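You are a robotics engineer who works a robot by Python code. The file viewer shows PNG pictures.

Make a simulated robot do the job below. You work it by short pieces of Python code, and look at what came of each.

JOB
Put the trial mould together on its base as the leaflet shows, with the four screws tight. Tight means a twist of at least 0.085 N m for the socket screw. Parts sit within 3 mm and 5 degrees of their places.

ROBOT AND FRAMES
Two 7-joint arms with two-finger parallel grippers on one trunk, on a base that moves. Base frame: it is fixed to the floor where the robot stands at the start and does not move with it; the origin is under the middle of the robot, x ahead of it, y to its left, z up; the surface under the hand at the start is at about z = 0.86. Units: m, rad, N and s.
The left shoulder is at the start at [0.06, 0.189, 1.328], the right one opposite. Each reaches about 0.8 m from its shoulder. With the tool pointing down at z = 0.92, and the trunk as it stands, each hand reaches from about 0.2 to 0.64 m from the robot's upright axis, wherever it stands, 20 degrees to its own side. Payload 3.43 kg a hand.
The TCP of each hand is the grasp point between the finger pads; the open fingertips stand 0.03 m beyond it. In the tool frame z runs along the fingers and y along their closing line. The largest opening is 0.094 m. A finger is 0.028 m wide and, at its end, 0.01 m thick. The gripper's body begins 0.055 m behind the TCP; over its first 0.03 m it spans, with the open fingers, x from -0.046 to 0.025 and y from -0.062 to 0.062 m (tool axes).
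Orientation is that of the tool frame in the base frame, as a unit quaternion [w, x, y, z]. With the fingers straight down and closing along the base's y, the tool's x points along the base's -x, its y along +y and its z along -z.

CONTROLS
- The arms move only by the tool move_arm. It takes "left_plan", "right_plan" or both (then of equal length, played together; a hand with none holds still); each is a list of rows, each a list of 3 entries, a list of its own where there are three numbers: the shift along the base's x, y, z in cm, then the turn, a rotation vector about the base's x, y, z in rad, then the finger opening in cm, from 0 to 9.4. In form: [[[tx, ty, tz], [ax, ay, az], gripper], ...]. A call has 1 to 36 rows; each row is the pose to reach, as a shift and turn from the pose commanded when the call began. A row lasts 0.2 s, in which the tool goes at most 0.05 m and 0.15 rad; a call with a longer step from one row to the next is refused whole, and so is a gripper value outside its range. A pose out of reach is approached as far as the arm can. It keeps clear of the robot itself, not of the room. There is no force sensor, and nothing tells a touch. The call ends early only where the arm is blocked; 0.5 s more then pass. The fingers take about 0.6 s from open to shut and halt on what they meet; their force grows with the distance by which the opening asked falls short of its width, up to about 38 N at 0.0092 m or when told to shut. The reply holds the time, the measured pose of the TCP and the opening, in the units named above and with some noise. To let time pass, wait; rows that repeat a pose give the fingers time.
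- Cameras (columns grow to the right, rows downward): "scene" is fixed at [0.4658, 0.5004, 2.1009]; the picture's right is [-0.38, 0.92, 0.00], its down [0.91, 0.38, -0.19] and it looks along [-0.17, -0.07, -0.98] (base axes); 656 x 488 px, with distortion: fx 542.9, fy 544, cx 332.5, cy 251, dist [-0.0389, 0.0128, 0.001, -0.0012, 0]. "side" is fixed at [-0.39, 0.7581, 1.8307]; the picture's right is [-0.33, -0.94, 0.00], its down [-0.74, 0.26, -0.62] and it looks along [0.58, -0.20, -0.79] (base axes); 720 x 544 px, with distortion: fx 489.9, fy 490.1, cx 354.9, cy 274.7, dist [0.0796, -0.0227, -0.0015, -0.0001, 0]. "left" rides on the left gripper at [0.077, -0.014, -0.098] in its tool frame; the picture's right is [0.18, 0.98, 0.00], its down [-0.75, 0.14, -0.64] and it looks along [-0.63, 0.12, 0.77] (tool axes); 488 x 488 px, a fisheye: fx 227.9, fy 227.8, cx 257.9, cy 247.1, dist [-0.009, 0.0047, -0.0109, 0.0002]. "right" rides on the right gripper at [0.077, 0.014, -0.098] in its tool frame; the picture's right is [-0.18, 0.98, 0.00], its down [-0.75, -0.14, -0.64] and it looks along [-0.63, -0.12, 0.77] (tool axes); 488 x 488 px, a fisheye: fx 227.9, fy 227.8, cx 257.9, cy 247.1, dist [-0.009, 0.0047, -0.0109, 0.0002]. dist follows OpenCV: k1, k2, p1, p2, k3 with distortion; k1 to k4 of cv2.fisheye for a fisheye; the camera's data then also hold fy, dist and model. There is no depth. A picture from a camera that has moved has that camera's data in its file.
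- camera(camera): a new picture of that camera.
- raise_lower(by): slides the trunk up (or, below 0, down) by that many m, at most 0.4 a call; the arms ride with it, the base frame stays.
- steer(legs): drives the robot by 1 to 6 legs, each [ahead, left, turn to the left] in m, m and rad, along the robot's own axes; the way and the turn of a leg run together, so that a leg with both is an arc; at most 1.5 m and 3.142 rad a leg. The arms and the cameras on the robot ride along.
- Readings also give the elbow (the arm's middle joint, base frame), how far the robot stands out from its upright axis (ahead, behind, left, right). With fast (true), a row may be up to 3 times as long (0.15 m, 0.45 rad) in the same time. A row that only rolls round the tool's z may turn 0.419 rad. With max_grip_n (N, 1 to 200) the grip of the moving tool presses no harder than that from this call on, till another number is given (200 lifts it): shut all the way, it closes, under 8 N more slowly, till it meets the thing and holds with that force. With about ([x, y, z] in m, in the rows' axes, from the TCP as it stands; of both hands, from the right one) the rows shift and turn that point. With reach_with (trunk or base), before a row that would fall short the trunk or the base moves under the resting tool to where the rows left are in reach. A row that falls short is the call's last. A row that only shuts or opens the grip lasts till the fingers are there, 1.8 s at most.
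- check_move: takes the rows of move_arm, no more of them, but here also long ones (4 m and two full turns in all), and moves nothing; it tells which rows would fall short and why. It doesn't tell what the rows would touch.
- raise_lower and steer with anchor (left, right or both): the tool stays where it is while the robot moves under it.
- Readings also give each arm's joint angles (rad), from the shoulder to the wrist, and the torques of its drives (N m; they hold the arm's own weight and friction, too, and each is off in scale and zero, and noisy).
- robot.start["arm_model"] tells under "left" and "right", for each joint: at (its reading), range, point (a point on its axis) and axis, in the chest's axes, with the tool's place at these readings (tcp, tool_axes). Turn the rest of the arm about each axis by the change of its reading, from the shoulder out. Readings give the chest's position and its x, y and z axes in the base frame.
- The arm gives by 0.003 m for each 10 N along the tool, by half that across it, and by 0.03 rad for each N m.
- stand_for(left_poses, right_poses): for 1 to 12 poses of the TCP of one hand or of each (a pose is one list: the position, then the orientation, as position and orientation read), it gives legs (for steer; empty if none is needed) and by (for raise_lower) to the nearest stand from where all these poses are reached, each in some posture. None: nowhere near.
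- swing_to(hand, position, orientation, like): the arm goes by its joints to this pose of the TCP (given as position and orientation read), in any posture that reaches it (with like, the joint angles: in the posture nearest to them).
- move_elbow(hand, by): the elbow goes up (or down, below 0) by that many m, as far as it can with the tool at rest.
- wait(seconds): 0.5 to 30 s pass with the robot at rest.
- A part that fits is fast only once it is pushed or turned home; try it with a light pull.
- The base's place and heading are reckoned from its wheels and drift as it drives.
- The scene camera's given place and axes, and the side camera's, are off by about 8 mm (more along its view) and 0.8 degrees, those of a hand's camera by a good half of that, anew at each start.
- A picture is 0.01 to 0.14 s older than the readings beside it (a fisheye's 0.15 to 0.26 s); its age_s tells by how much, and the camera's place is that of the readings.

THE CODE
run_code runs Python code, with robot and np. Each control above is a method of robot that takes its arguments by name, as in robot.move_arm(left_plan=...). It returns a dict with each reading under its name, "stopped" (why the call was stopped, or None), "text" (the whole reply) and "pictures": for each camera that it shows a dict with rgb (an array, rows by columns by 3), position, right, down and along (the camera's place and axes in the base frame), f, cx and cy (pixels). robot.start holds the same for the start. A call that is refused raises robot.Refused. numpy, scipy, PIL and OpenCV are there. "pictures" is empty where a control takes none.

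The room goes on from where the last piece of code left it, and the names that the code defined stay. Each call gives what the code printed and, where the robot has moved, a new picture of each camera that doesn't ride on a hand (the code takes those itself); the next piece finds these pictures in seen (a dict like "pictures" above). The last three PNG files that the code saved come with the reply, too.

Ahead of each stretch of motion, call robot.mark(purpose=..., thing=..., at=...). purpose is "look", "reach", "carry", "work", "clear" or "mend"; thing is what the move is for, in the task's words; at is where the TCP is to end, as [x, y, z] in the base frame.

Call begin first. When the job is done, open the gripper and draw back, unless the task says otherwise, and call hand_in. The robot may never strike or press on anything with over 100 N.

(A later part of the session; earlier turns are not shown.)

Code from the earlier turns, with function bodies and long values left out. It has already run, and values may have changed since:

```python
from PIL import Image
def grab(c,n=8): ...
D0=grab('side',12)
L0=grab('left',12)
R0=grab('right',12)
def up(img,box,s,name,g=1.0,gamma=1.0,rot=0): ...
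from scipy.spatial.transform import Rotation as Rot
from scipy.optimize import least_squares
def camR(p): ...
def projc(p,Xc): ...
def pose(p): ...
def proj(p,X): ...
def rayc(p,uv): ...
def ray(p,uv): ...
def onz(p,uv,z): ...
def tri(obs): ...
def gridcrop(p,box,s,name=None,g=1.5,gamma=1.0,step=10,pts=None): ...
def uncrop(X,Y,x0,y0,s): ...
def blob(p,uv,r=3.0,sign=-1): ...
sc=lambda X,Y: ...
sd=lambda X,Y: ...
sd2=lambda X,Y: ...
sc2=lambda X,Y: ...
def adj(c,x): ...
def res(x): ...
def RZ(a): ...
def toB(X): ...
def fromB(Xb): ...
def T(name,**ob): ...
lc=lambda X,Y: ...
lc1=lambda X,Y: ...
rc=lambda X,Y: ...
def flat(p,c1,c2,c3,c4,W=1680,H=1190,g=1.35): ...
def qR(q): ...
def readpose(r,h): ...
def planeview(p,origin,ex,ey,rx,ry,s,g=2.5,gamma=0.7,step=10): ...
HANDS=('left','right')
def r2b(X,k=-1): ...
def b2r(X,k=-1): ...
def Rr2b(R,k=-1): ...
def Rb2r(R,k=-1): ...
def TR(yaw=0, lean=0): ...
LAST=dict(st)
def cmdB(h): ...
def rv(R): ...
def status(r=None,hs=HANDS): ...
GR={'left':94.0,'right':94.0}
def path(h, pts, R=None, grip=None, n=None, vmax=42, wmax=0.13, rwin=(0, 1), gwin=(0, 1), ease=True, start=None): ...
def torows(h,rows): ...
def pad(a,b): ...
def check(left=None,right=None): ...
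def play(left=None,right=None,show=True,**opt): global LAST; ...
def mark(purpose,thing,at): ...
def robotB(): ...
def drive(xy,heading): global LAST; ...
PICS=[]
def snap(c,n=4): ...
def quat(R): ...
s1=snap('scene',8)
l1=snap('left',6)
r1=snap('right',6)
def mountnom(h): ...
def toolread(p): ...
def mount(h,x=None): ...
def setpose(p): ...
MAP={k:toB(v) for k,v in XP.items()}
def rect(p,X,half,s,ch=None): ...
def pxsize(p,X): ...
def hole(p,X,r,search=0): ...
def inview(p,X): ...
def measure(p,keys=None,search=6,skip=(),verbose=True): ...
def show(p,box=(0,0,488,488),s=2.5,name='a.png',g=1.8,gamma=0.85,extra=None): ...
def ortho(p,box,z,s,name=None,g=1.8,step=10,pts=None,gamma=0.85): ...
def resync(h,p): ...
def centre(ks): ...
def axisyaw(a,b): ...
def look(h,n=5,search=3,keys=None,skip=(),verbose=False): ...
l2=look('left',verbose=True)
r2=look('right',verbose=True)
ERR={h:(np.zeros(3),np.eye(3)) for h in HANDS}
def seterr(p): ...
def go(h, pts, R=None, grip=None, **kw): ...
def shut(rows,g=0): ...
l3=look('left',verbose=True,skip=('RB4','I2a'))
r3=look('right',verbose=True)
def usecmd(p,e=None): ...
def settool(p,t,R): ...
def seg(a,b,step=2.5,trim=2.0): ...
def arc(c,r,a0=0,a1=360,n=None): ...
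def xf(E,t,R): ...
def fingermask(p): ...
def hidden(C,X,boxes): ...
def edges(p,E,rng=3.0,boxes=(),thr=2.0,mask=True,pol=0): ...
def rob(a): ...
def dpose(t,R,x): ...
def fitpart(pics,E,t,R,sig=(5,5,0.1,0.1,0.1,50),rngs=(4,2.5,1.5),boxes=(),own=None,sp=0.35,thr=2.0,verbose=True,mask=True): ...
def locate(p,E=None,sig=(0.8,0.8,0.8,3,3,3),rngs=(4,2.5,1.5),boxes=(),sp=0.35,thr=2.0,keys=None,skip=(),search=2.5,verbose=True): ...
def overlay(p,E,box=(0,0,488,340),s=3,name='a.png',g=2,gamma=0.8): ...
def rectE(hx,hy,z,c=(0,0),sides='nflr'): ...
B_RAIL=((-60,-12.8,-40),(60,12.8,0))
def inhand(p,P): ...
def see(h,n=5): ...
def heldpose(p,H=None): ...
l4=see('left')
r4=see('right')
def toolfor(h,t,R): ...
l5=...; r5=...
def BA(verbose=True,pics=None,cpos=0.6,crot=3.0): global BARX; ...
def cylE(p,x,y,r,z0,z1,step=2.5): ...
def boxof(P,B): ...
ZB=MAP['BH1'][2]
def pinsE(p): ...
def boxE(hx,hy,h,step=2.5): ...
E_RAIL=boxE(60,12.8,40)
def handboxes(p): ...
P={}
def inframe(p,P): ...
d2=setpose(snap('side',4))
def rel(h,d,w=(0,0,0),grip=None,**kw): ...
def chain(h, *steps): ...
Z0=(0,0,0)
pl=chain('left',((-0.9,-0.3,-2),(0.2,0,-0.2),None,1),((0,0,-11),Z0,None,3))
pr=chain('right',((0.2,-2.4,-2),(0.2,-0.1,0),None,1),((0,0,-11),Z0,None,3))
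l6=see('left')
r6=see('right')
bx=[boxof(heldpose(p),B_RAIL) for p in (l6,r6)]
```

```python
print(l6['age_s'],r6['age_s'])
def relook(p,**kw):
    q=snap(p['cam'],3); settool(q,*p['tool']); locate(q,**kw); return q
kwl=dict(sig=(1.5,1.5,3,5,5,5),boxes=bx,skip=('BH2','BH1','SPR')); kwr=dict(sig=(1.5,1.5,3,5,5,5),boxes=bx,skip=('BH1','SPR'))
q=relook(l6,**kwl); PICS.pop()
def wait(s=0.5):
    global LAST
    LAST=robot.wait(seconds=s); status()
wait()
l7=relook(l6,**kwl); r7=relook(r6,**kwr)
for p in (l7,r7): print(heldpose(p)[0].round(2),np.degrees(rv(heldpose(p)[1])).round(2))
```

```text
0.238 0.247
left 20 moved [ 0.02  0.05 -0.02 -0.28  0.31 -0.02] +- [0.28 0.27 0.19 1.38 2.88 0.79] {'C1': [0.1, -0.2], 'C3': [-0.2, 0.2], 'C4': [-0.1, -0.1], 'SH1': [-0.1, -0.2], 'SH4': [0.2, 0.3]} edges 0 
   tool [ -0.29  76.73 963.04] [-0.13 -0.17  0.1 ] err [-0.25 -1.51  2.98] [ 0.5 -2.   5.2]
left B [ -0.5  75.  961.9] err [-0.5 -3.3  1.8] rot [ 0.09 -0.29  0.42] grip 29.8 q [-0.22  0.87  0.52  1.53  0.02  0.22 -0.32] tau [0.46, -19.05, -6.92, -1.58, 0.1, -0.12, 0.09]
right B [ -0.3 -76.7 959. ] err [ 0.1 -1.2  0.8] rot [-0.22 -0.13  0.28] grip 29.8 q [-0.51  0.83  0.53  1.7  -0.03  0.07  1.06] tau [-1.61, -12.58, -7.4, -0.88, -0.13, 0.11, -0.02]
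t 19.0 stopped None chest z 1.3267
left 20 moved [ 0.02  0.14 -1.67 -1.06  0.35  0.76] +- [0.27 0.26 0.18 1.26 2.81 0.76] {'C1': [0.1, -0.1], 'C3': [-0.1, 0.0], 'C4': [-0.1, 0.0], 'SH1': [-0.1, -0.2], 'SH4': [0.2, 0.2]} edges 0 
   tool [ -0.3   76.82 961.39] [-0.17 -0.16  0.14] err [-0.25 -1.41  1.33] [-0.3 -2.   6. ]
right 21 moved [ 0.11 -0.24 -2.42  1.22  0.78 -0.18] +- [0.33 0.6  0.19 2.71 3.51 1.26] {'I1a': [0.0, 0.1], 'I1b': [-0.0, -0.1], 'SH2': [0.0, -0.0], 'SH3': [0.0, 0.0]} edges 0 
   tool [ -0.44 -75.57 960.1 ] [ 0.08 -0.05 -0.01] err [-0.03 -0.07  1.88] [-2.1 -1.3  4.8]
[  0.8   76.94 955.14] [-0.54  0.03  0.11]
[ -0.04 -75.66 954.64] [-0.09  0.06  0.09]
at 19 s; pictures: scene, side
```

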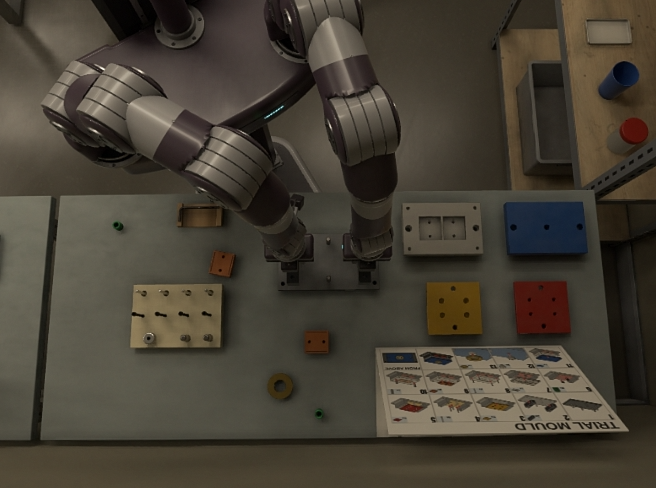

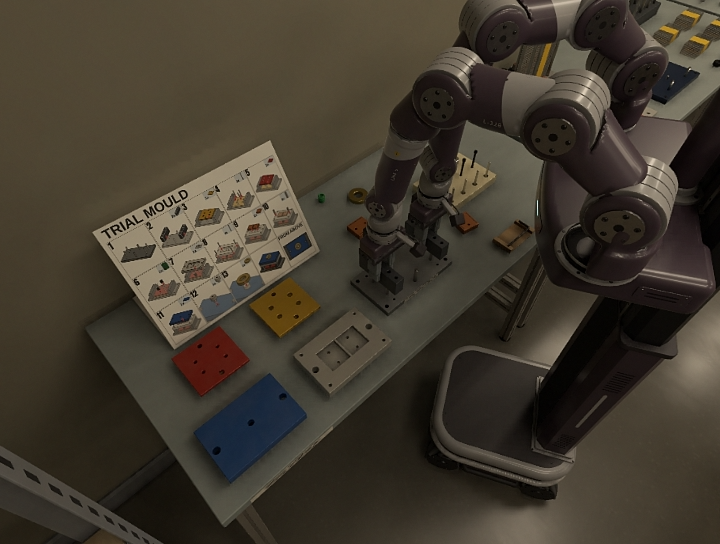

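```python
l6['obs']={}; r6['obs']={}
def hold(rows,n=1): return rows+[rows[-1]]*n
pl=hold(rel('left',(-0.4,0,-(955.1-ZB-40)-1.2),(0.2,0,0),n=8)); pr=hold(rel('right',(0,-0.6,-(954.6-ZB-40)-1.2),n=8))
play(pl,pr)
l8=see('left'); r8=see('right')
bx=[boxof(heldpose(p),B_RAIL) for p in (l8,r8)]
locate(l8,sig=(1.5,1.5,3,5,5,5),boxes=bx,skip=('SPR',)); locate(r8,sig=(1.5,1.5,3,5,5,5),boxes=bx,skip=('SPR',))
for p in (l8,r8): print(heldpose(p)[0].round(2),np.degrees(rv(heldpose(p)[1])).round(2))
l8['edgepts']=[];r8['edgepts']=[]
EE=np.vstack([xf(E_RAIL,np.array([0,y,ZB+40]),np.eye(3)) for y in(-77,77)])
overlay(l8,EE,(10,80,400,300),4,'a.png'); overlay(r8,EE,(100,80,488,300),4,'b.png');
```

```text
left B [ -0.4  76.2 923.3] err [ 0.1 -2.   7.3] rot [-0.11 -0.29  0.3 ] grip 29.8 q [-0.21  1.    0.52  1.43  0.02  0.19 -0.33] tau [-1.0, -12.83, -4.8, -1.15, 0.06, -0.13, 0.37]
right B [ -0.6 -78.2 922.2] err [-0.2 -2.1  7.6] rot [ 0.25 -0.12  0.28] grip 29.8 q [-0.5   0.96  0.55  1.6   0.04  0.03  0.98] tau [-2.71, -9.09, -4.76, -0.79, -0.07, -0.21, 0.03]
t 20.8 stopped None chest z 1.328
left 22 moved [ 0.01 -0.72  4.93  1.74  0.72 -1.98] +- [0.34 0.31 0.72 4.86 4.87 2.86] {'BH2': [-0.0, -0.1], 'C4': [0.0, 0.1]} edges 0 
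   tool [ -0.69  76.11 922.22] [ 0.12 -0.12  0.03] err [-0.24 -2.13  6.26] [ 1.5 -1.3  4. ]
right 23 moved [ 0.09  0.28  3.86 -2.33 -0.42 -0.55] +- [0.33 0.26 1.03 4.61 4.6  1.56] {'BH1': [0.0, -0.0], 'I1a': [-0.0, 0.0], 'I1b': [-0.0, 0.0]} edges 0 
   tool [ -0.35 -75.9  920.36] [-0.05 -0.08 -0.05] err [0.06 0.2  5.73] [-4.4 -1.7  4.3]
[  0.41  76.25 915.98] [-0.24  0.07 -0.  ]
[  0.06 -76.   914.9 ] [-0.23  0.03  0.06]
at 21 s; pictures: scene, side, a.png, b.png
```

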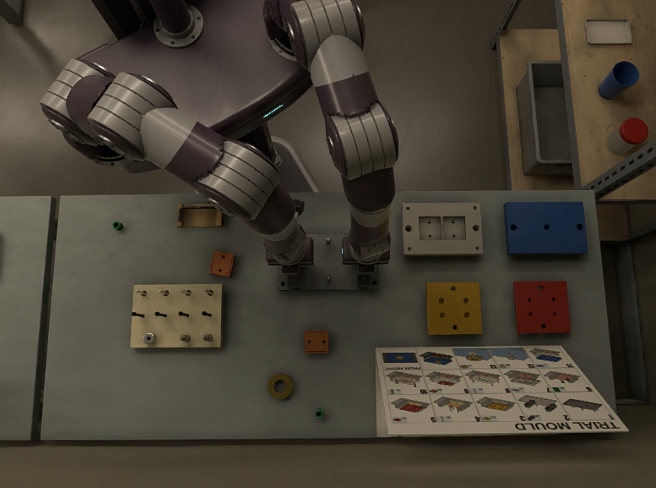

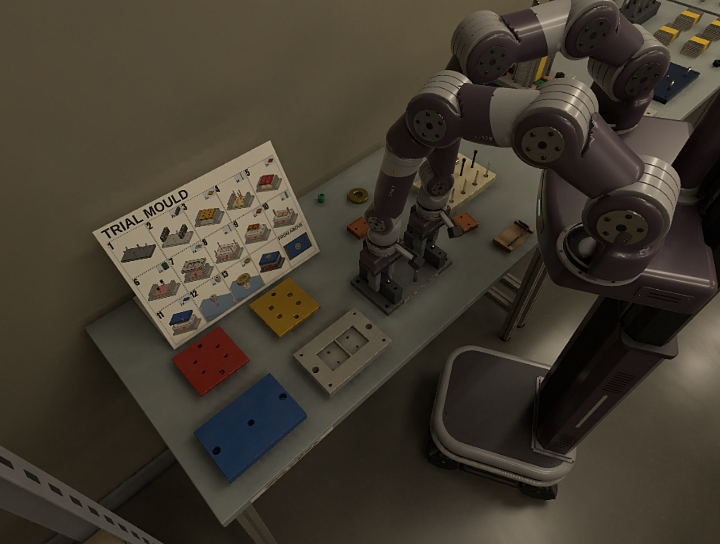

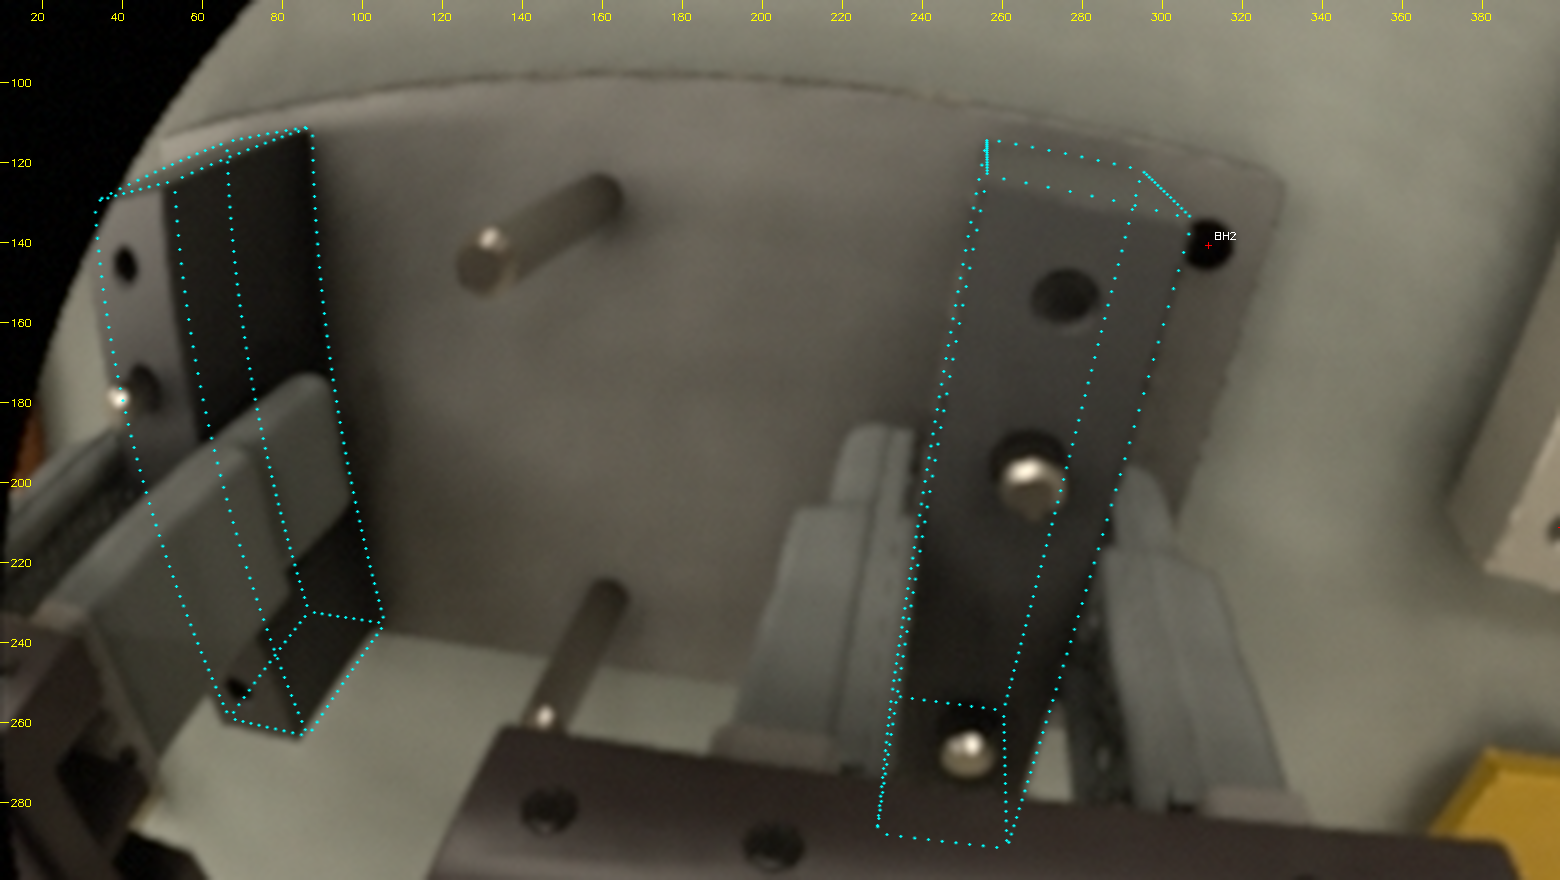

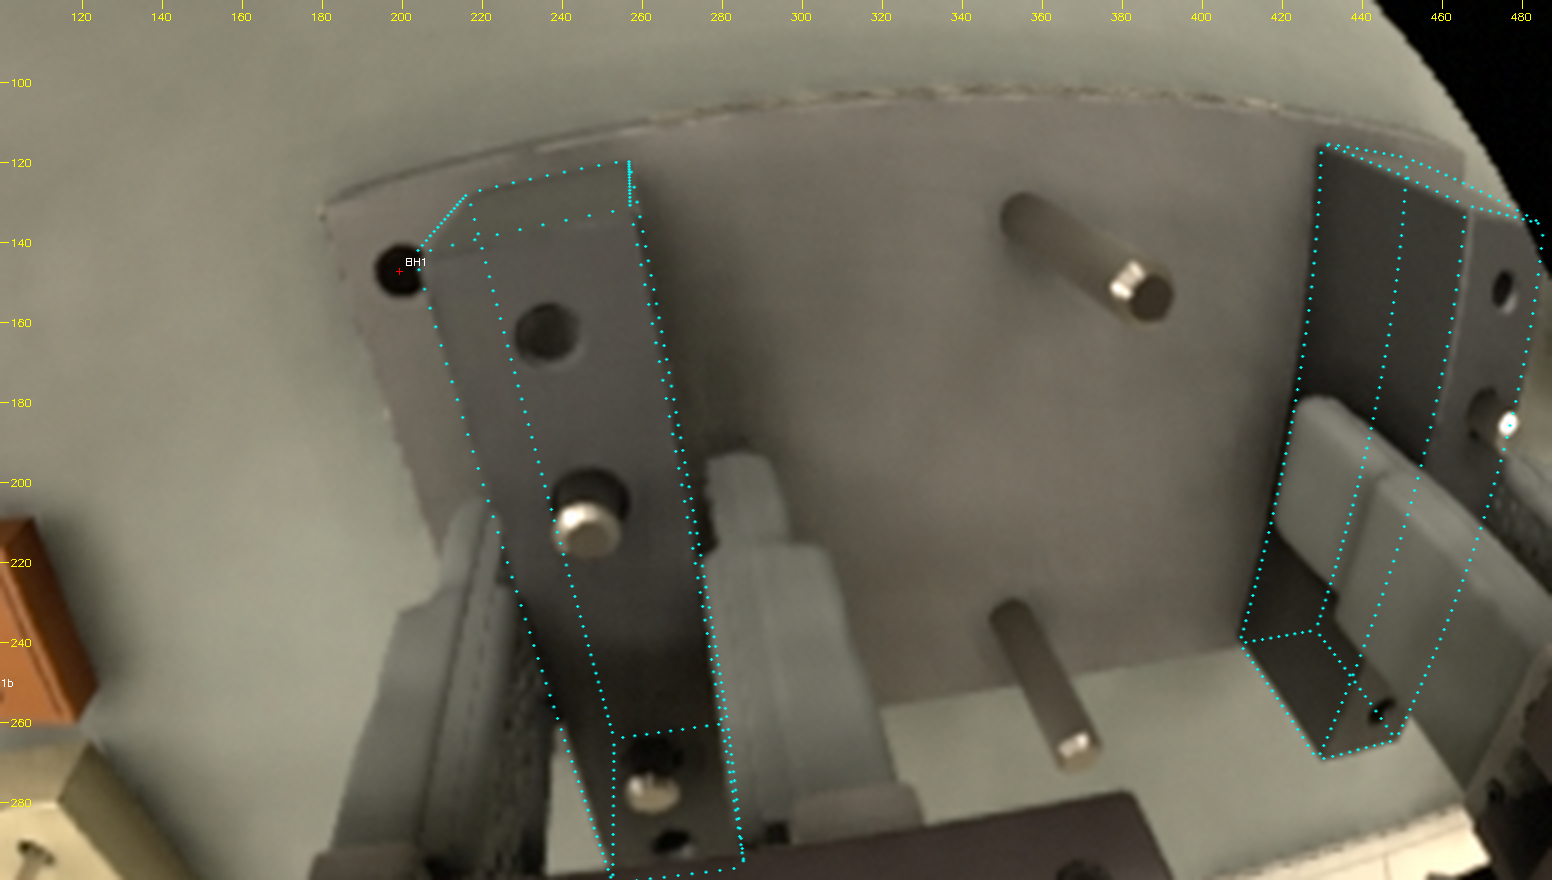

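```python
def fitdims(pics,make,x0,sig,rngs=(4,2.5,1.5),boxes=None,thr=2.0,mask=True,names=None):
    x=np.array(x0,float); x0=x.copy(); sig=np.array(sig,float)
    for rng in rngs:
        M=[edges(p,make(x,p),rng,boxes(x,p) if boxes else (),thr,mask) for p in pics]
        def f(x,raw=False):
            r=np.concatenate([((proj(p,make(x,p)[ok,:3])-q[ok])*nr[ok]).sum(1) for p,(ok,q,nr) in zip(pics,M) if ok.any()])
            return r if raw else np.r_[rob(r/(0.35*max(1,rng/2)))*0.5,(x-x0)/sig]
        s=least_squares(f,x); x=s.x
    for p,(ok,q,nr) in zip(pics,M): p['edgepts']=q[ok]
    print('dims',x.round(2),'+-',np.sqrt(np.diag(np.linalg.inv(s.jac.T@s.jac))).round(2),'n',[int(m[0].sum()) for m in M],'med',np.median(np.abs(f(x,True))).round(2))
    return x
def ubox(nx,ny,nz,trim=0.06):
    def sg(a,b,n):
        a=np.array(a,float); b=np.array(b,float); s=np.linspace(trim,1-trim,n)[:,None]; return np.hstack([a+s*(b-a),np.tile((b-a)/np.linalg.norm(b-a),(n,1))])
    L=[]
    for z in(0,-1):
        for s in(-1,1): L+=[sg((-1,s,z),(1,s,z),nx),sg((s,-1,z),(s,1,z),ny)]
    for a in(-1,1):
        for b in(-1,1): L.append(sg((a,b,0),(a,b,-1),nz))
    return np.vstack(L)
def fitbox(pics,x0,sig=(2,2,2,1,2,2,3),n=(30,12,8),extra=lambda p:[],**kw):
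    # x,y,ztop,yaw(deg),hx,hy,h
    U=ubox(*n)
    mk=lambda x,p:xf(np.hstack([U[:,:3]*x[4:7],U[:,3:]]),x[:3],RZ(np.radians(x[3])))
    bx=lambda x,p:[(x[:3],RZ(np.radians(x[3])),(-x[4],-x[5],-x[6]),(x[4],x[5],0))]+extra(p)
    x=fitdims(pics,mk,x0,sig,boxes=bx,**kw); return x,mk(x,None)
xa,Ea=fitbox([L0,R0,r1,l2,D0,s1],[113,-158,899.3,-0.4,60,12.8,42])
xa,Ea=fitbox([L0,r1,D0],[113,-158,899.3,-0.4,60,12.8,42])
xb,Eb=fitbox([L0,R0,r1,l1,l2,l3,D0],[0,0,ZB,0,65,115,14],n=(30,40,3))
xr,Er=fitbox([L0,R0,r1,l2,l3,r2,r3,D0],[119.5,-340,881,0,70,100,22],n=(30,40,4))
d3=setpose(snap('side',4))
Image.fromarray(np.hstack([overlay(D0,Ea,(385,185,440,240),12,None),overlay(D0,Eb,(345,265,410,320),12,None)])).save('a.png')
d3['edgepts']=[]
overlay(d3,np.vstack([xf(boxE(60,12.8,xa[6]),np.array([0,y,ZB+xa[6]]),np.eye(3)) for y in(-77,77)]),(345,215,460,320),11,'b.png',g=2.5);
print({k:MAP[k][2].round(1) for k in('BH1','RA1','I1a','C1','Bl1','Yf','Rf','SPR')})
```

```text
dims [ 113.06 -157.64  899.81   -0.25   59.58   12.75   43.53] +- [0.11 0.06 0.21 0.09 0.1  0.06 0.46] n [148, 135, 146, 150, 149, 149] med 0.21
dims [ 113.44 -157.81  899.29   -0.28   59.57   12.52   43.87] +- [0.26 0.2  0.49 0.17 0.19 0.11 0.56] n [148, 146, 150] med 0.15
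dims [ -0.57   0.13 872.27  -0.04  65.12 115.51  13.73] +- [0.09 0.08 0.21 0.05 0.08 0.09 0.26] n [134, 149, 179, 163, 99, 78, 218] med 0.25
dims [ 120.12 -340.11  881.39    0.02   70.07   99.91   23.63] +- [0.07 0.05 0.09 0.05 0.07 0.06 0.23] n [148, 164, 208, 132, 92, 160, 131, 222] med 0.22
{'BH1': np.float64(872.2), 'RA1': np.float64(899.7), 'I1a': np.float64(871.9), 'C1': np.float64(893.5), 'Bl1': np.float64(893.5), 'Yf': np.float64(881.1), 'Rf': np.float64(879.1), 'SPR': np.float64(896.0)}
at 21 s; pictures: a.png, b.png
```

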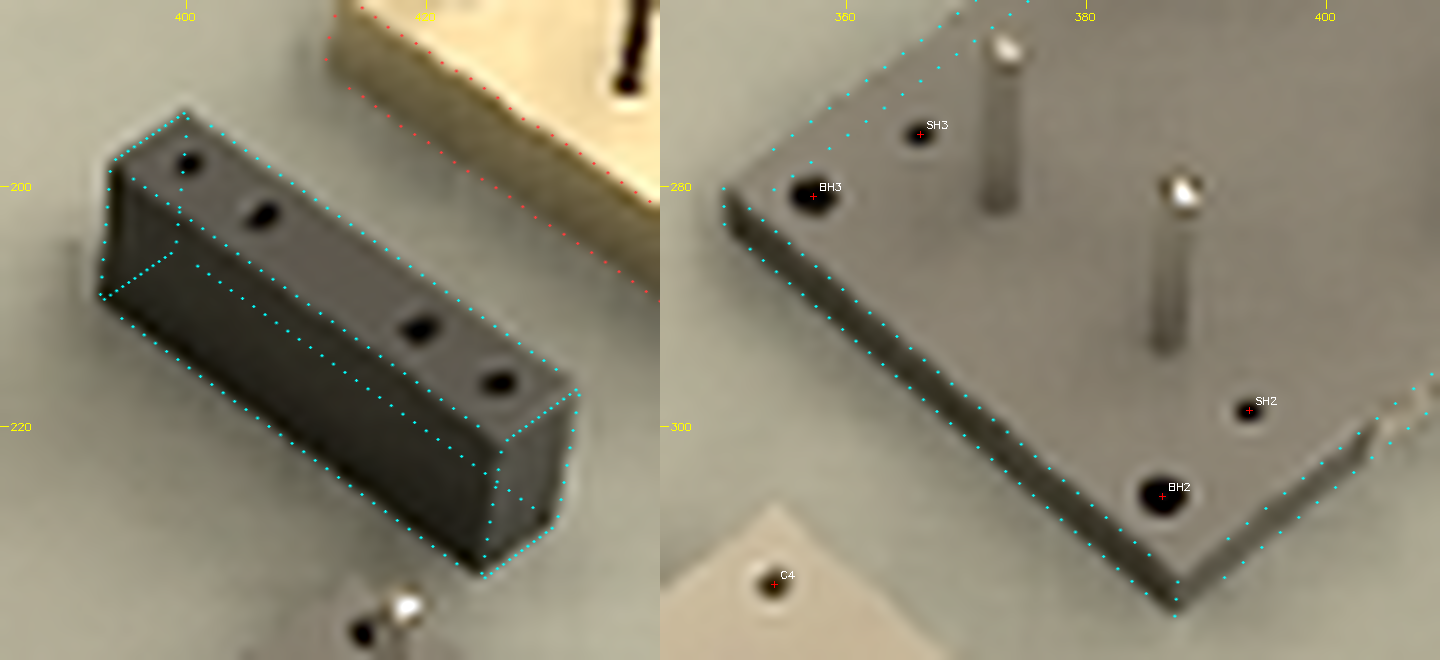

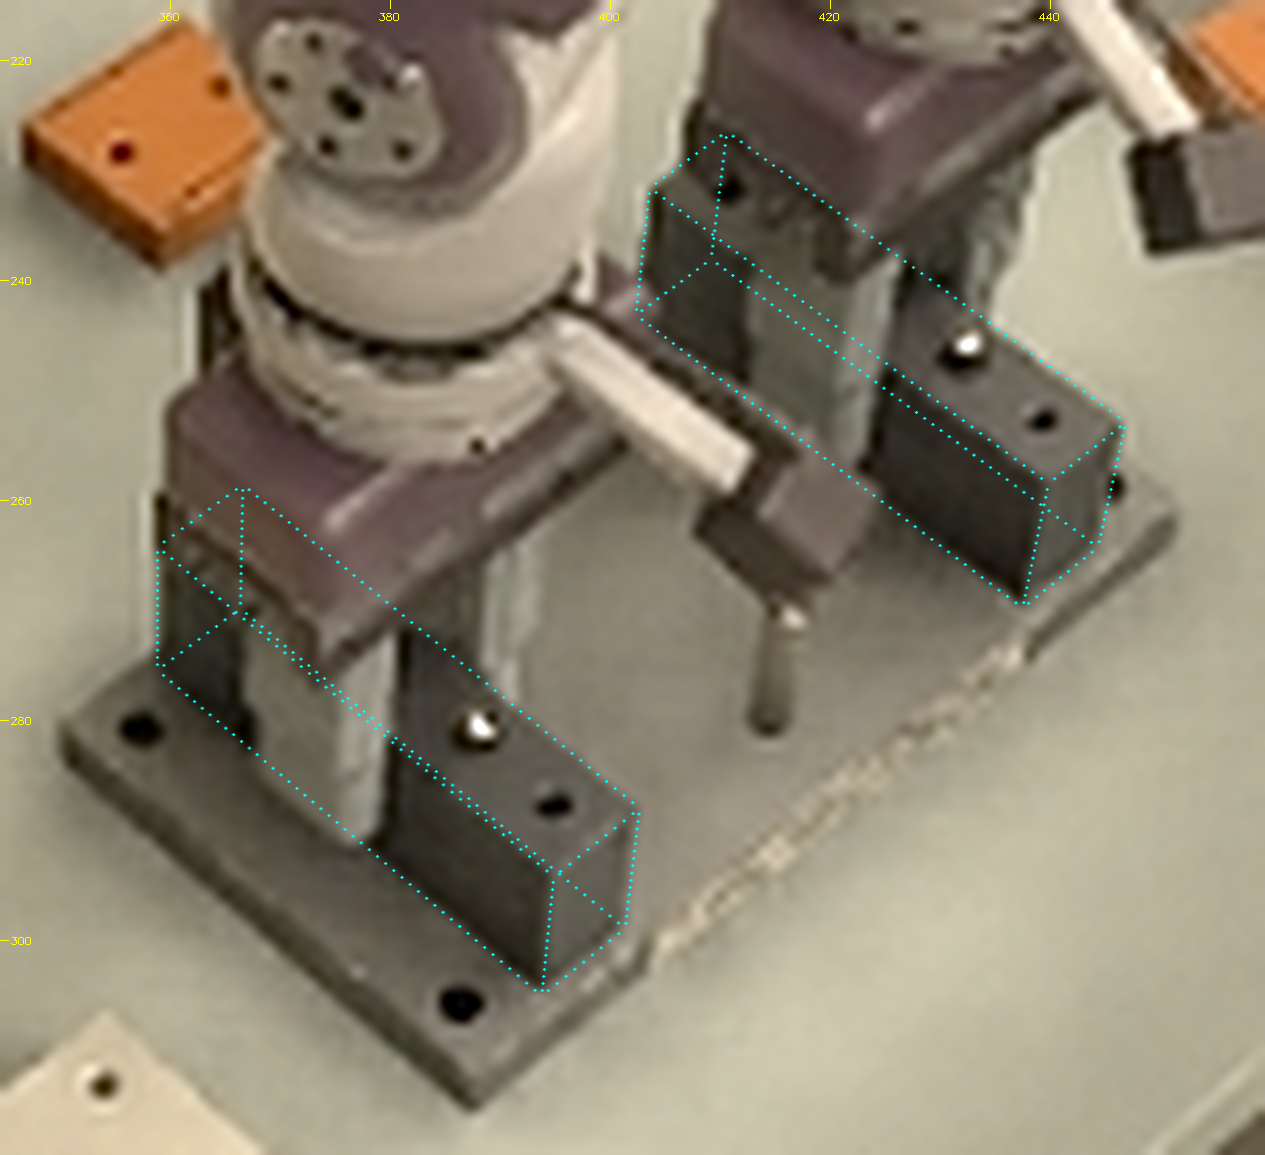

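```python
HR=43.2
ex=lambda p:(handboxes(p) if False else [])
xy_,Ey=fitbox([L0,l5,l7,D0,s1],[109.6,280,881.1,0,57.5,60,11],n=(25,25,2),sig=(2,2,1,1,2,2,3),rngs=(3,2,1.2))
xr_,Er_=fitbox([l5,l7,D0,s1,r1],[109.6,480,879.1,0,57.5,60,9],n=(25,25,2),sig=(2,2,1,1,2,2,3),rngs=(3,2,1.2))
xc_,Ec=fitbox([L0,l1,l5,l7,D0,s1,r1],[-70.4,260,893.5,0,60,90,23],n=(25,35,4),rngs=(3,2,1.2))
xb_,Eb=fitbox([l1,D0,s1,r1],[-70.6,500,893.5,0,60,90,23],n=(25,35,4),rngs=(3,2,1.2))
for p in (l7,D0,l1): p['edgepts']=[]
EE=np.vstack([Ey,Er_,Ec,Eb])
overlay(l7,EE,(335,70,488,320),5.5,'a.png',g=2.2); overlay(D0,EE,(160,270,400,490),6,'b.png',g=2.2);
gridcrop(l7,(335,225,488,320),10,'c.png',g=2.5,gamma=0.7);
```

```text
dims [110.02 279.72 880.97  -0.03  57.96  60.05   7.77] +- [0.12 0.15 0.18 0.13 0.11 0.12 0.26] n [134, 102, 96, 138, 157] med 0.18
dims [109.92 480.13 878.8    0.2   58.05  60.22   5.46] +- [0.13 0.15 0.16 0.15 0.13 0.14 0.27] n [137, 133, 157, 157, 88] med 0.2
dims [-70.01 259.96 893.16   0.15  60.05  90.03  20.02] +- [0.07 0.1  0.17 0.07 0.07 0.09 0.25] n [70, 145, 121, 111, 190, 148, 152] med 0.17
dims [-70.3  499.94 892.58   0.04  60.06  89.93  19.79] +- [0.12 0.12 0.26 0.1  0.11 0.11 0.46] n [115, 193, 161, 155] med 0.17
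at 21 s; pictures: a.png, b.png, c.png
```

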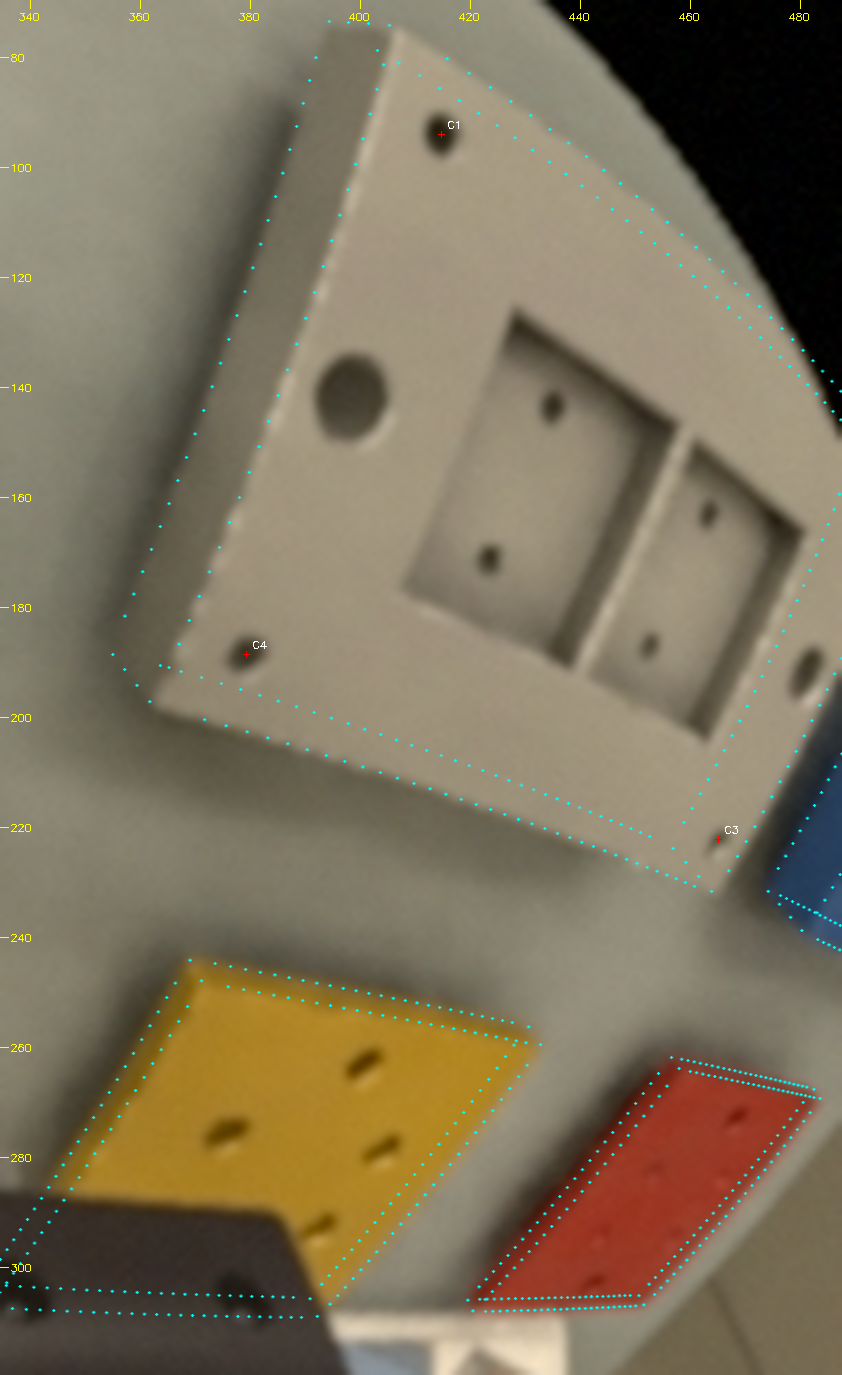

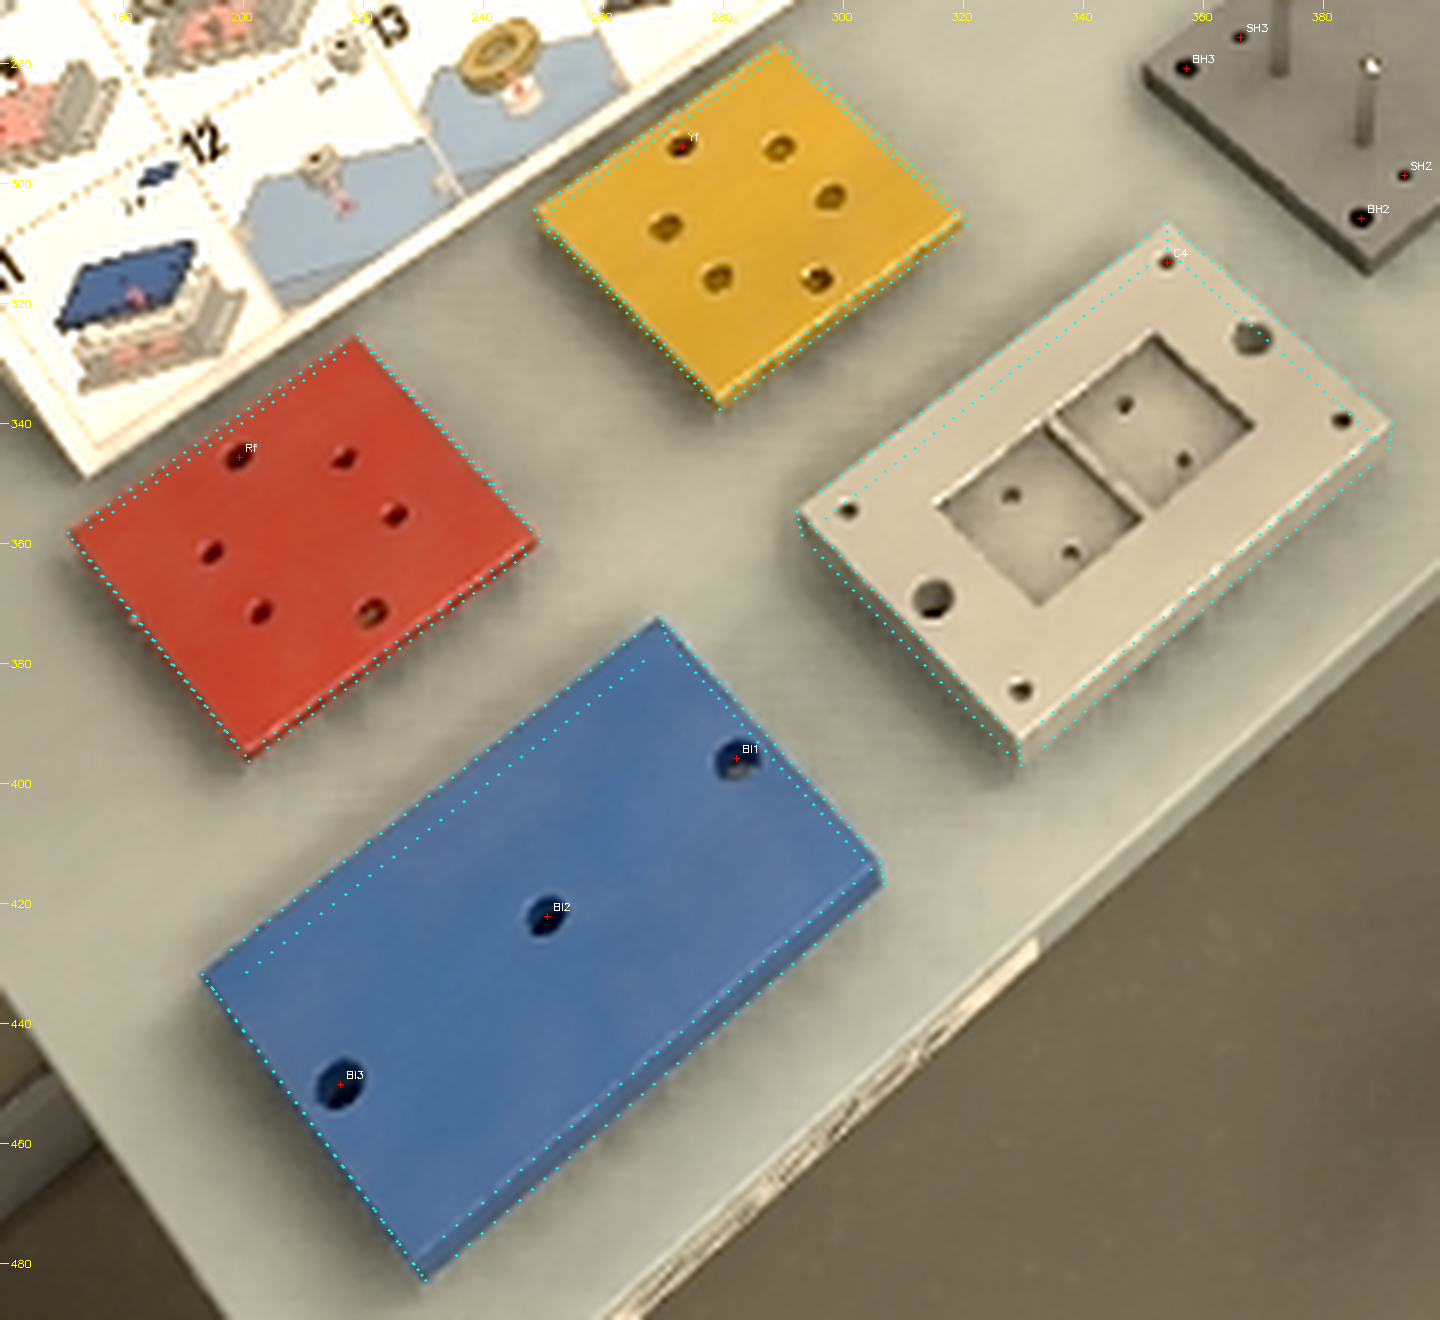

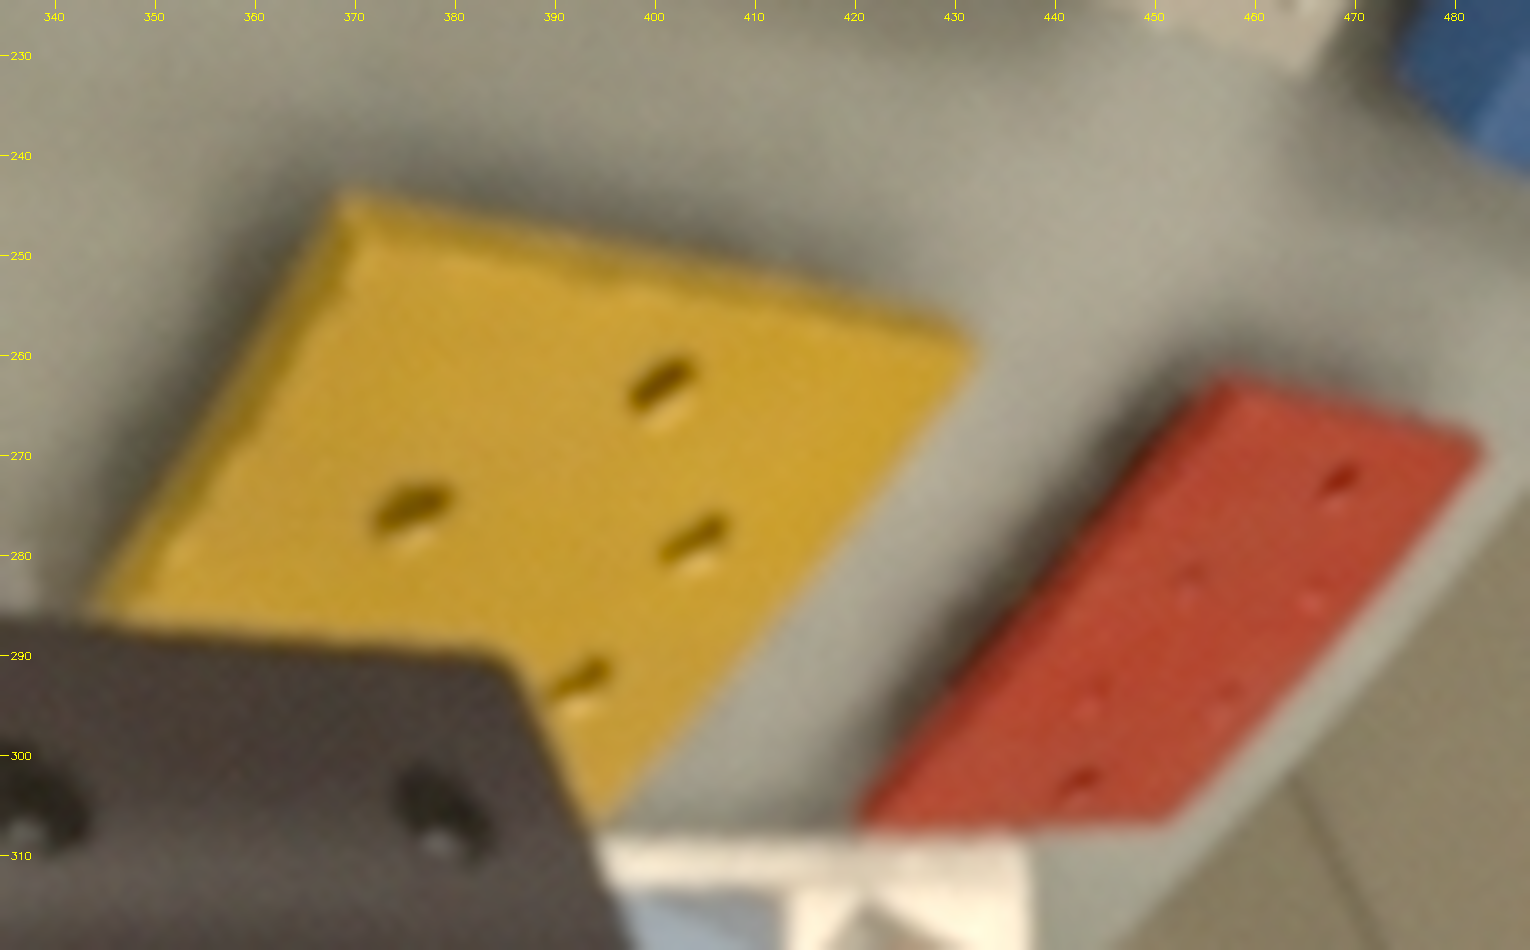

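```python
def rounded(P,rad):
    Q=[P[0]]
    for i in range(1,len(P)-1):
        a=P[i-1]-P[i]; b=P[i+1]-P[i]; la=np.linalg.norm(a); lb=np.linalg.norm(b)
        ra=min(rad,la*(0.5 if i>1 else 0.8)); rb=min(2*rad,lb*(0.5 if i<len(P)-2 else 0.8))
        if i==len(P)-2 and i>1: ra,rb=min(2*rad,la*0.5),min(rad,lb*0.8)
        for t in np.linspace(0,1,9): Q.append(P[i]+(1-t)**2*a/max(la,1e-9)*ra+t*t*b/max(lb,1e-9)*rb)
    return np.array(Q+[P[-1]])
def path(h,pts,R=None,grip=None,n=None,vmax=42,wmax=0.13,rwin=(0,1),gwin=(0,1),ease=True,start=None,rad=25):
    p0,R0=cmdB(h) if start is None else start[:2]; g0=GR[h] if start is None else start[2]
    R=R0 if R is None else R; grip=g0 if grip is None else grip
    Q=rounded(np.array([p0]+[np.array(p,float) for p in np.atleast_2d(pts)]),rad)
    d=np.r_[0,np.cumsum(np.linalg.norm(np.diff(Q,axis=0),axis=1)+1e-9)]
    w=rv(R@R0.T) if not isinstance(R,(float,int)) else np.array([0,0,R])
    def prof(n):
        t=np.arange(1,n+1)/n
        if not ease: return t
        tt=np.linspace(0,1,401); v=np.clip(np.minimum(tt,1-tt)/0.3,0,1); v=v*v*(3-2*v); c=np.cumsum(v); c=(c-c[0])/(c[-1]-c[0])
        return np.interp(t,tt,c)
    def build(n):
        s=prof(n); t=np.arange(1,n+1)/n
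        pos=np.stack([np.interp(s*d[-1],d,Q[:,i]) for i in range(3)],1)
        a=np.clip((s-rwin[0])/(rwin[1]-rwin[0]),0,1); b=np.clip((t-gwin[0])/(gwin[1]-gwin[0]),0,1)
        ok=np.max(np.diff(np.r_[0,s]))*d[-1]<=vmax and np.max(np.diff(np.r_[0,a]))*np.linalg.norm(w)<=wmax
        return ok,[(pos[i],Rot.from_rotvec(w*a[i]).as_matrix()@R0,g0+(grip-g0)*b[i]) for i in range(n)]
    if n is not None: return build(n)[1]
    for n in range(2,200):
        ok,rows=build(n)
        if ok: return rows
def gridpts(lo,hi,st=7):
    ax=[np.linspace(l,u,max(2,int((u-l)/st)+1)) for l,u in zip(lo,hi)]; G=np.stack(np.meshgrid(*ax),-1).reshape(-1,3)
    return G[np.any(np.isclose(G,lo)|np.isclose(G,hi),1)]
FT=gridpts((-14,0,5),(14,10,30),3); FU=gridpts((-16,-2,-55),(16,15,5),4)
HB=np.vstack([gridpts((-25,-52,-100),(25,52,-55),10),gridpts((-46,-20,-95),(-25,20,-55),10),gridpts((-40,-40,-250),(40,40,-100),20)])
def handpts(h,g):
    f=np.vstack([FT,FU])+[0,g/2,0]; sg=-1 if h=='left' else 1
    return np.vstack([f,f*[1,-1,1],HB,gridpts((68,sg*14-16,-128),(103,sg*14+16,-88),10)])
ZT=858
OBS={'table':((-170,-645,800),(390,640,ZT)),'base':((-65,-115,ZT),(65,115,ZB)),'rack':((50,-440,ZT),(190,-240,882)),'cradle':((-141,-352,ZT),(-84,-246,876)),
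 'yellow':((52,220,873),(168,340,881)),'red':((52,420,873),(168,540,879)),'core':((-130,170,873),(-10,350,893)),'blue':((-130,410,873),(-10,590,893)),
 'ins1':((-30,-274,ZT),(35,-214,872)),'ins2':((155,-56,ZT),(206,-1,872)),'ring':((248,-139,ZT),(304,-83,869)),'g1':((-99,-501,ZT),(-82,-483,880)),'g2':((326,-34,ZT),(344,-16,880)),'sprue':((157,-408,882),(183,-382,897))}
for s_,nm in((1,'L'),(-1,'R')):
    OBS['rail'+nm]=((-60,s_*77-13,ZB),(60,s_*77+13,ZB+HR)); OBS['post'+nm]=((s_*43-5,-5,ZB),(s_*43+5,5,914))
    for x in(-24,24): OBS['dow%s%d'%(nm,x)]=((x-4,s_*77-4,ZB),(x+4,s_*77+4,923))
for i,y in enumerate((-265,-315,-365,-415)):
    OBS['ej%d'%i]=((67,y-3,882),(73,y+3,932)); OBS['sc%d'%i]=((115,y-5,882),(125,y+5,941))
    if i<2: OBS['gp%d'%i]=((163,y-7,882),(177,y+7,914))
def clear(h,rows,extra=None,skip=(),top=4):
    e,Re=ERR[h]; s0=cmdB(h)+(GR[h],); best={}
    for i,row in enumerate(rows):
        for a in(0.34,0.67,1):
            t=s0[0]*(1-a)+row[0]*a+e; R=Re@Rot.from_rotvec(a*rv(row[1]@s0[1].T)).as_matrix()@s0[1]; g=s0[2]*(1-a)+row[2]*a
            Pt=handpts(h,max(g,GRMIN[h])) if extra is None else np.vstack([handpts(h,max(g,GRMIN[h])),extra]); X=Pt@R.T+t; X=X[X[:,2]<1150]
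            if not len(X): continue
            for k,(lo,hi) in OBS.items():
                if k in skip: continue
                q=np.maximum(np.array(lo)-X,X-np.array(hi)); dd=(np.linalg.norm(np.maximum(q,0),axis=1)+np.minimum(q.max(1),0)).min()
                if dd<best.get(k,(1e9,))[0]: best[k]=(round(float(dd),1),i)
            m=(X[:,1]>98)&(X[:,1]<528)&(X[:,2]<1125)
            if m.any():
                dd=((196.0+0.571*(X[m,2]-860)-X[m,0])*0.868).min()
                if dd<best.get('leaflet',(1e9,))[0]: best['leaflet']=(round(float(dd),1),i)
        s0=row
    print(h,len(rows),'rows; nearest:',sorted(best.items(),key=lambda kv:kv[1][0])[:top])
GRMIN={'left':0,'right':0}
def apart(pl,pr):
    from scipy.spatial import cKDTree
    pl,pr=pad(pl,pr); d=[]
    for a,b in zip(pl,pr): d.append(cKDTree(handpts('left',a[2])@a[1].T+a[0]).query(handpts('right',b[2])@b[1].T+b[0])[0].min())
    print('hands apart',np.round(min(d),1),int(np.argmin(d)))
LEAN={'left':12,'right':-6}; TIPC={'left':np.array([-13.7,0,30.]),'right':np.array([13.7,0,30.])}; SIDE={'left':-1,'right':1}
def form(h,c,half,yaw=0):
    R=TR(yaw,LEAN[h]); return np.array(c,float)+RZ(np.radians(yaw))@[SIDE[h]*half,0,0]-R@TIPC[h],R
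seterr(l7); seterr(r7)
PL={}
for h,n in(('left',15),('right',13)):
    t,R=form(h,(110,-39,945),64); c=cmdB(h)[0]+ERR[h][0]
    s0=(cmdB(h)[0]+[0,0,4],cmdB(h)[1],46)
    PL[h]=[(cmdB(h)[0]+[0,0,2],cmdB(h)[1],38),s0]+go(h,[[c[0],c[1],985],t],R,60,n=n,start=s0,rwin=(0.3,1),gwin=(0.4,1))
    clear(h,PL[h])
apart(PL['left'],PL['right']); check(PL['left'],PL['right'])
# would the squeezed formation be allowed, here and over the base?
for c,half in(((110,-39,873),53),((0,-39,950),53),((0,-39,873),53)):
    ex={h:[form(h,c,half)+(60,)] for h in HANDS}; check(PL['left']+[PL['left'][-1]]*0+ex['left'],pad(PL['left'],PL['right'])[1]+ex['right'])
```

```text
left 17 rows; nearest: [('railL', (-6.7, 0)), ('dowL-24', (3.3, 0)), ('dowL24', (4.7, 0)), ('base', (15.7, 0))]
right 15 rows; nearest: [('railR', (-7.4, 0)), ('dowR-24', (3.6, 0)), ('dowR24', (4.4, 0)), ('base', (14.9, 0))]
hands apart 1.2 10
every row is in reach
every row is in reach
every row is in reach
every row is in reach
at 21 s; pictures: scene, side
```

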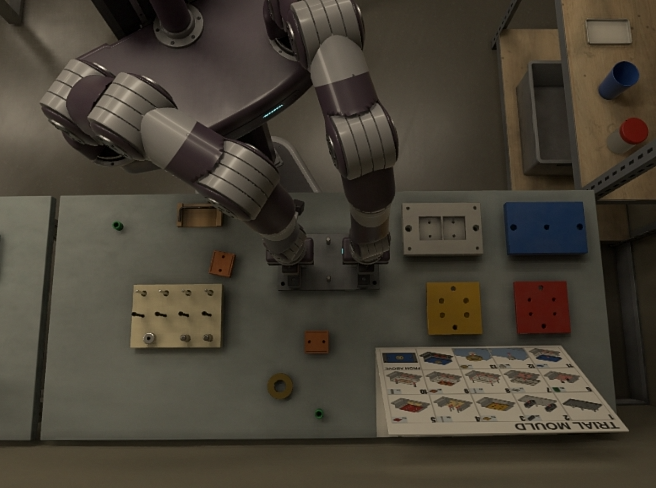

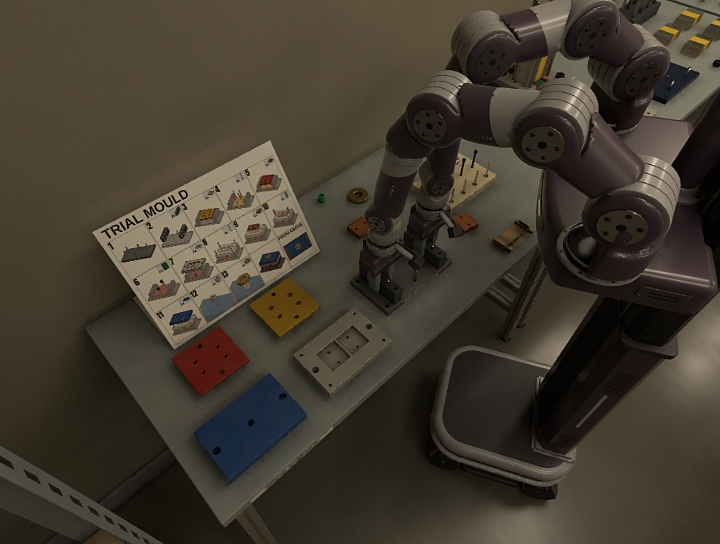

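```python
for h,n in(('left',19),('right',12)):
    t,R=form(h,(110,-39,945),64); c=cmdB(h)[0]+ERR[h][0]
    s0=(cmdB(h)[0]+[0,0,4],cmdB(h)[1],46)
    via=[[c[0],c[1],985]]+([[t[0]-25,20,982]] if h=='left' else [])
    PL[h]=[(cmdB(h)[0]+[0,0,2],cmdB(h)[1],42),s0]+go(h,via+[t],R,60,n=n,start=s0,rwin=(0.25,0.7),gwin=(0.4,1))
    clear(h,PL[h][3:],skip=('railL','railR'))
apart(PL['left'],PL['right'])
```

```text
left 18 rows; nearest: [('dowL-24', (3.6, 0)), ('dowL24', (5.0, 0)), ('dowR24', (16.3, 17)), ('base', (17.3, 0))]
right 11 rows; nearest: [('dowR-24', (3.7, 0)), ('dowR24', (4.5, 0)), ('base', (20.1, 0)), ('table', (34.3, 0))]
hands apart 36.0 9
at 21 s; pictures: none, as the robot has not moved
```

```python
mark('clear','the two rails',PL['left'][-1][0])
r=play(PL['left'],PL['right'])
if not r['stopped']:
    s3=setpose(snap('scene',4)); l9=see('left'); r9=see('right')
    Image.fromarray(np.hstack([show(p,(0,0,488,400),1.7,None) for p in (l9,r9)])).save('a.png')
    bx=[(np.zeros(3),np.eye(3))+OBS[k] for k in('railL','railR')]
    locate(l9,sig=(2,2,2,5,5,5),boxes=bx,skip=('SPR',),search=4); locate(r9,sig=(2,2,2,5,5,5),boxes=bx,skip=('SPR',),search=4)
    print(robotB())
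```

```text
left B [ 25.9 -39.7 972. ] err [-0.7 -2.1  1.8] rot [0.11 0.02 0.24] grip 59.9 q [-0.53  0.66  0.84  1.44  0.59 -0.01 -0.59] tau [0.6, -15.51, -6.13, -1.46, -0.05, -0.36, 0.14]
right B [189.  -41.3 973.9] err [-1.8 -2.4  2.4] rot [0.1  0.08 0.16] grip 60.2 q [-0.18  1.21  0.22  1.06  0.11  0.74  0.62] tau [-0.47, -16.36, -9.83, -3.45, -0.1, -0.06, -0.04]
t 26.3 stopped None chest z 1.3275
left 26 moved [-0.71 -0.11 -0.87  2.41  2.86 -3.44] +- [0.2  0.25 0.19 1.28 1.49 0.84] {'BH1': [-0.4, -0.2], 'BH4': [0.1, -0.1], 'C4': [-0.2, 0.1], 'I1b': [0.0, 0.0], 'I2a': [0.0, 0.1], 'I2b': [0.2, 0.0]} edges 0 
   tool [ 25.65 -39.11 970.62] [  0.12 -11.84  -0.21] err [-0.96 -1.52  0.46] [2.1 0.9 2.6]
right 27 moved [-1.24 -0.61  0.64  0.02  0.83 -1.24] +- [0.63 0.51 1.36 4.8  4.85 4.45] {'I2a': [-0.1, -0.1], 'I2b': [0.1, 0.1]} edges 0 
   tool [189.52 -39.61 974.05] [ 0.01  6.05 -0.07] err [-1.27 -0.69  2.52] [-2.  -0.5  3.6]
(array([-319.5827, -231.6114]), np.float64(29.960233047155334))
at 26 s; pictures: scene, side, a.png
```

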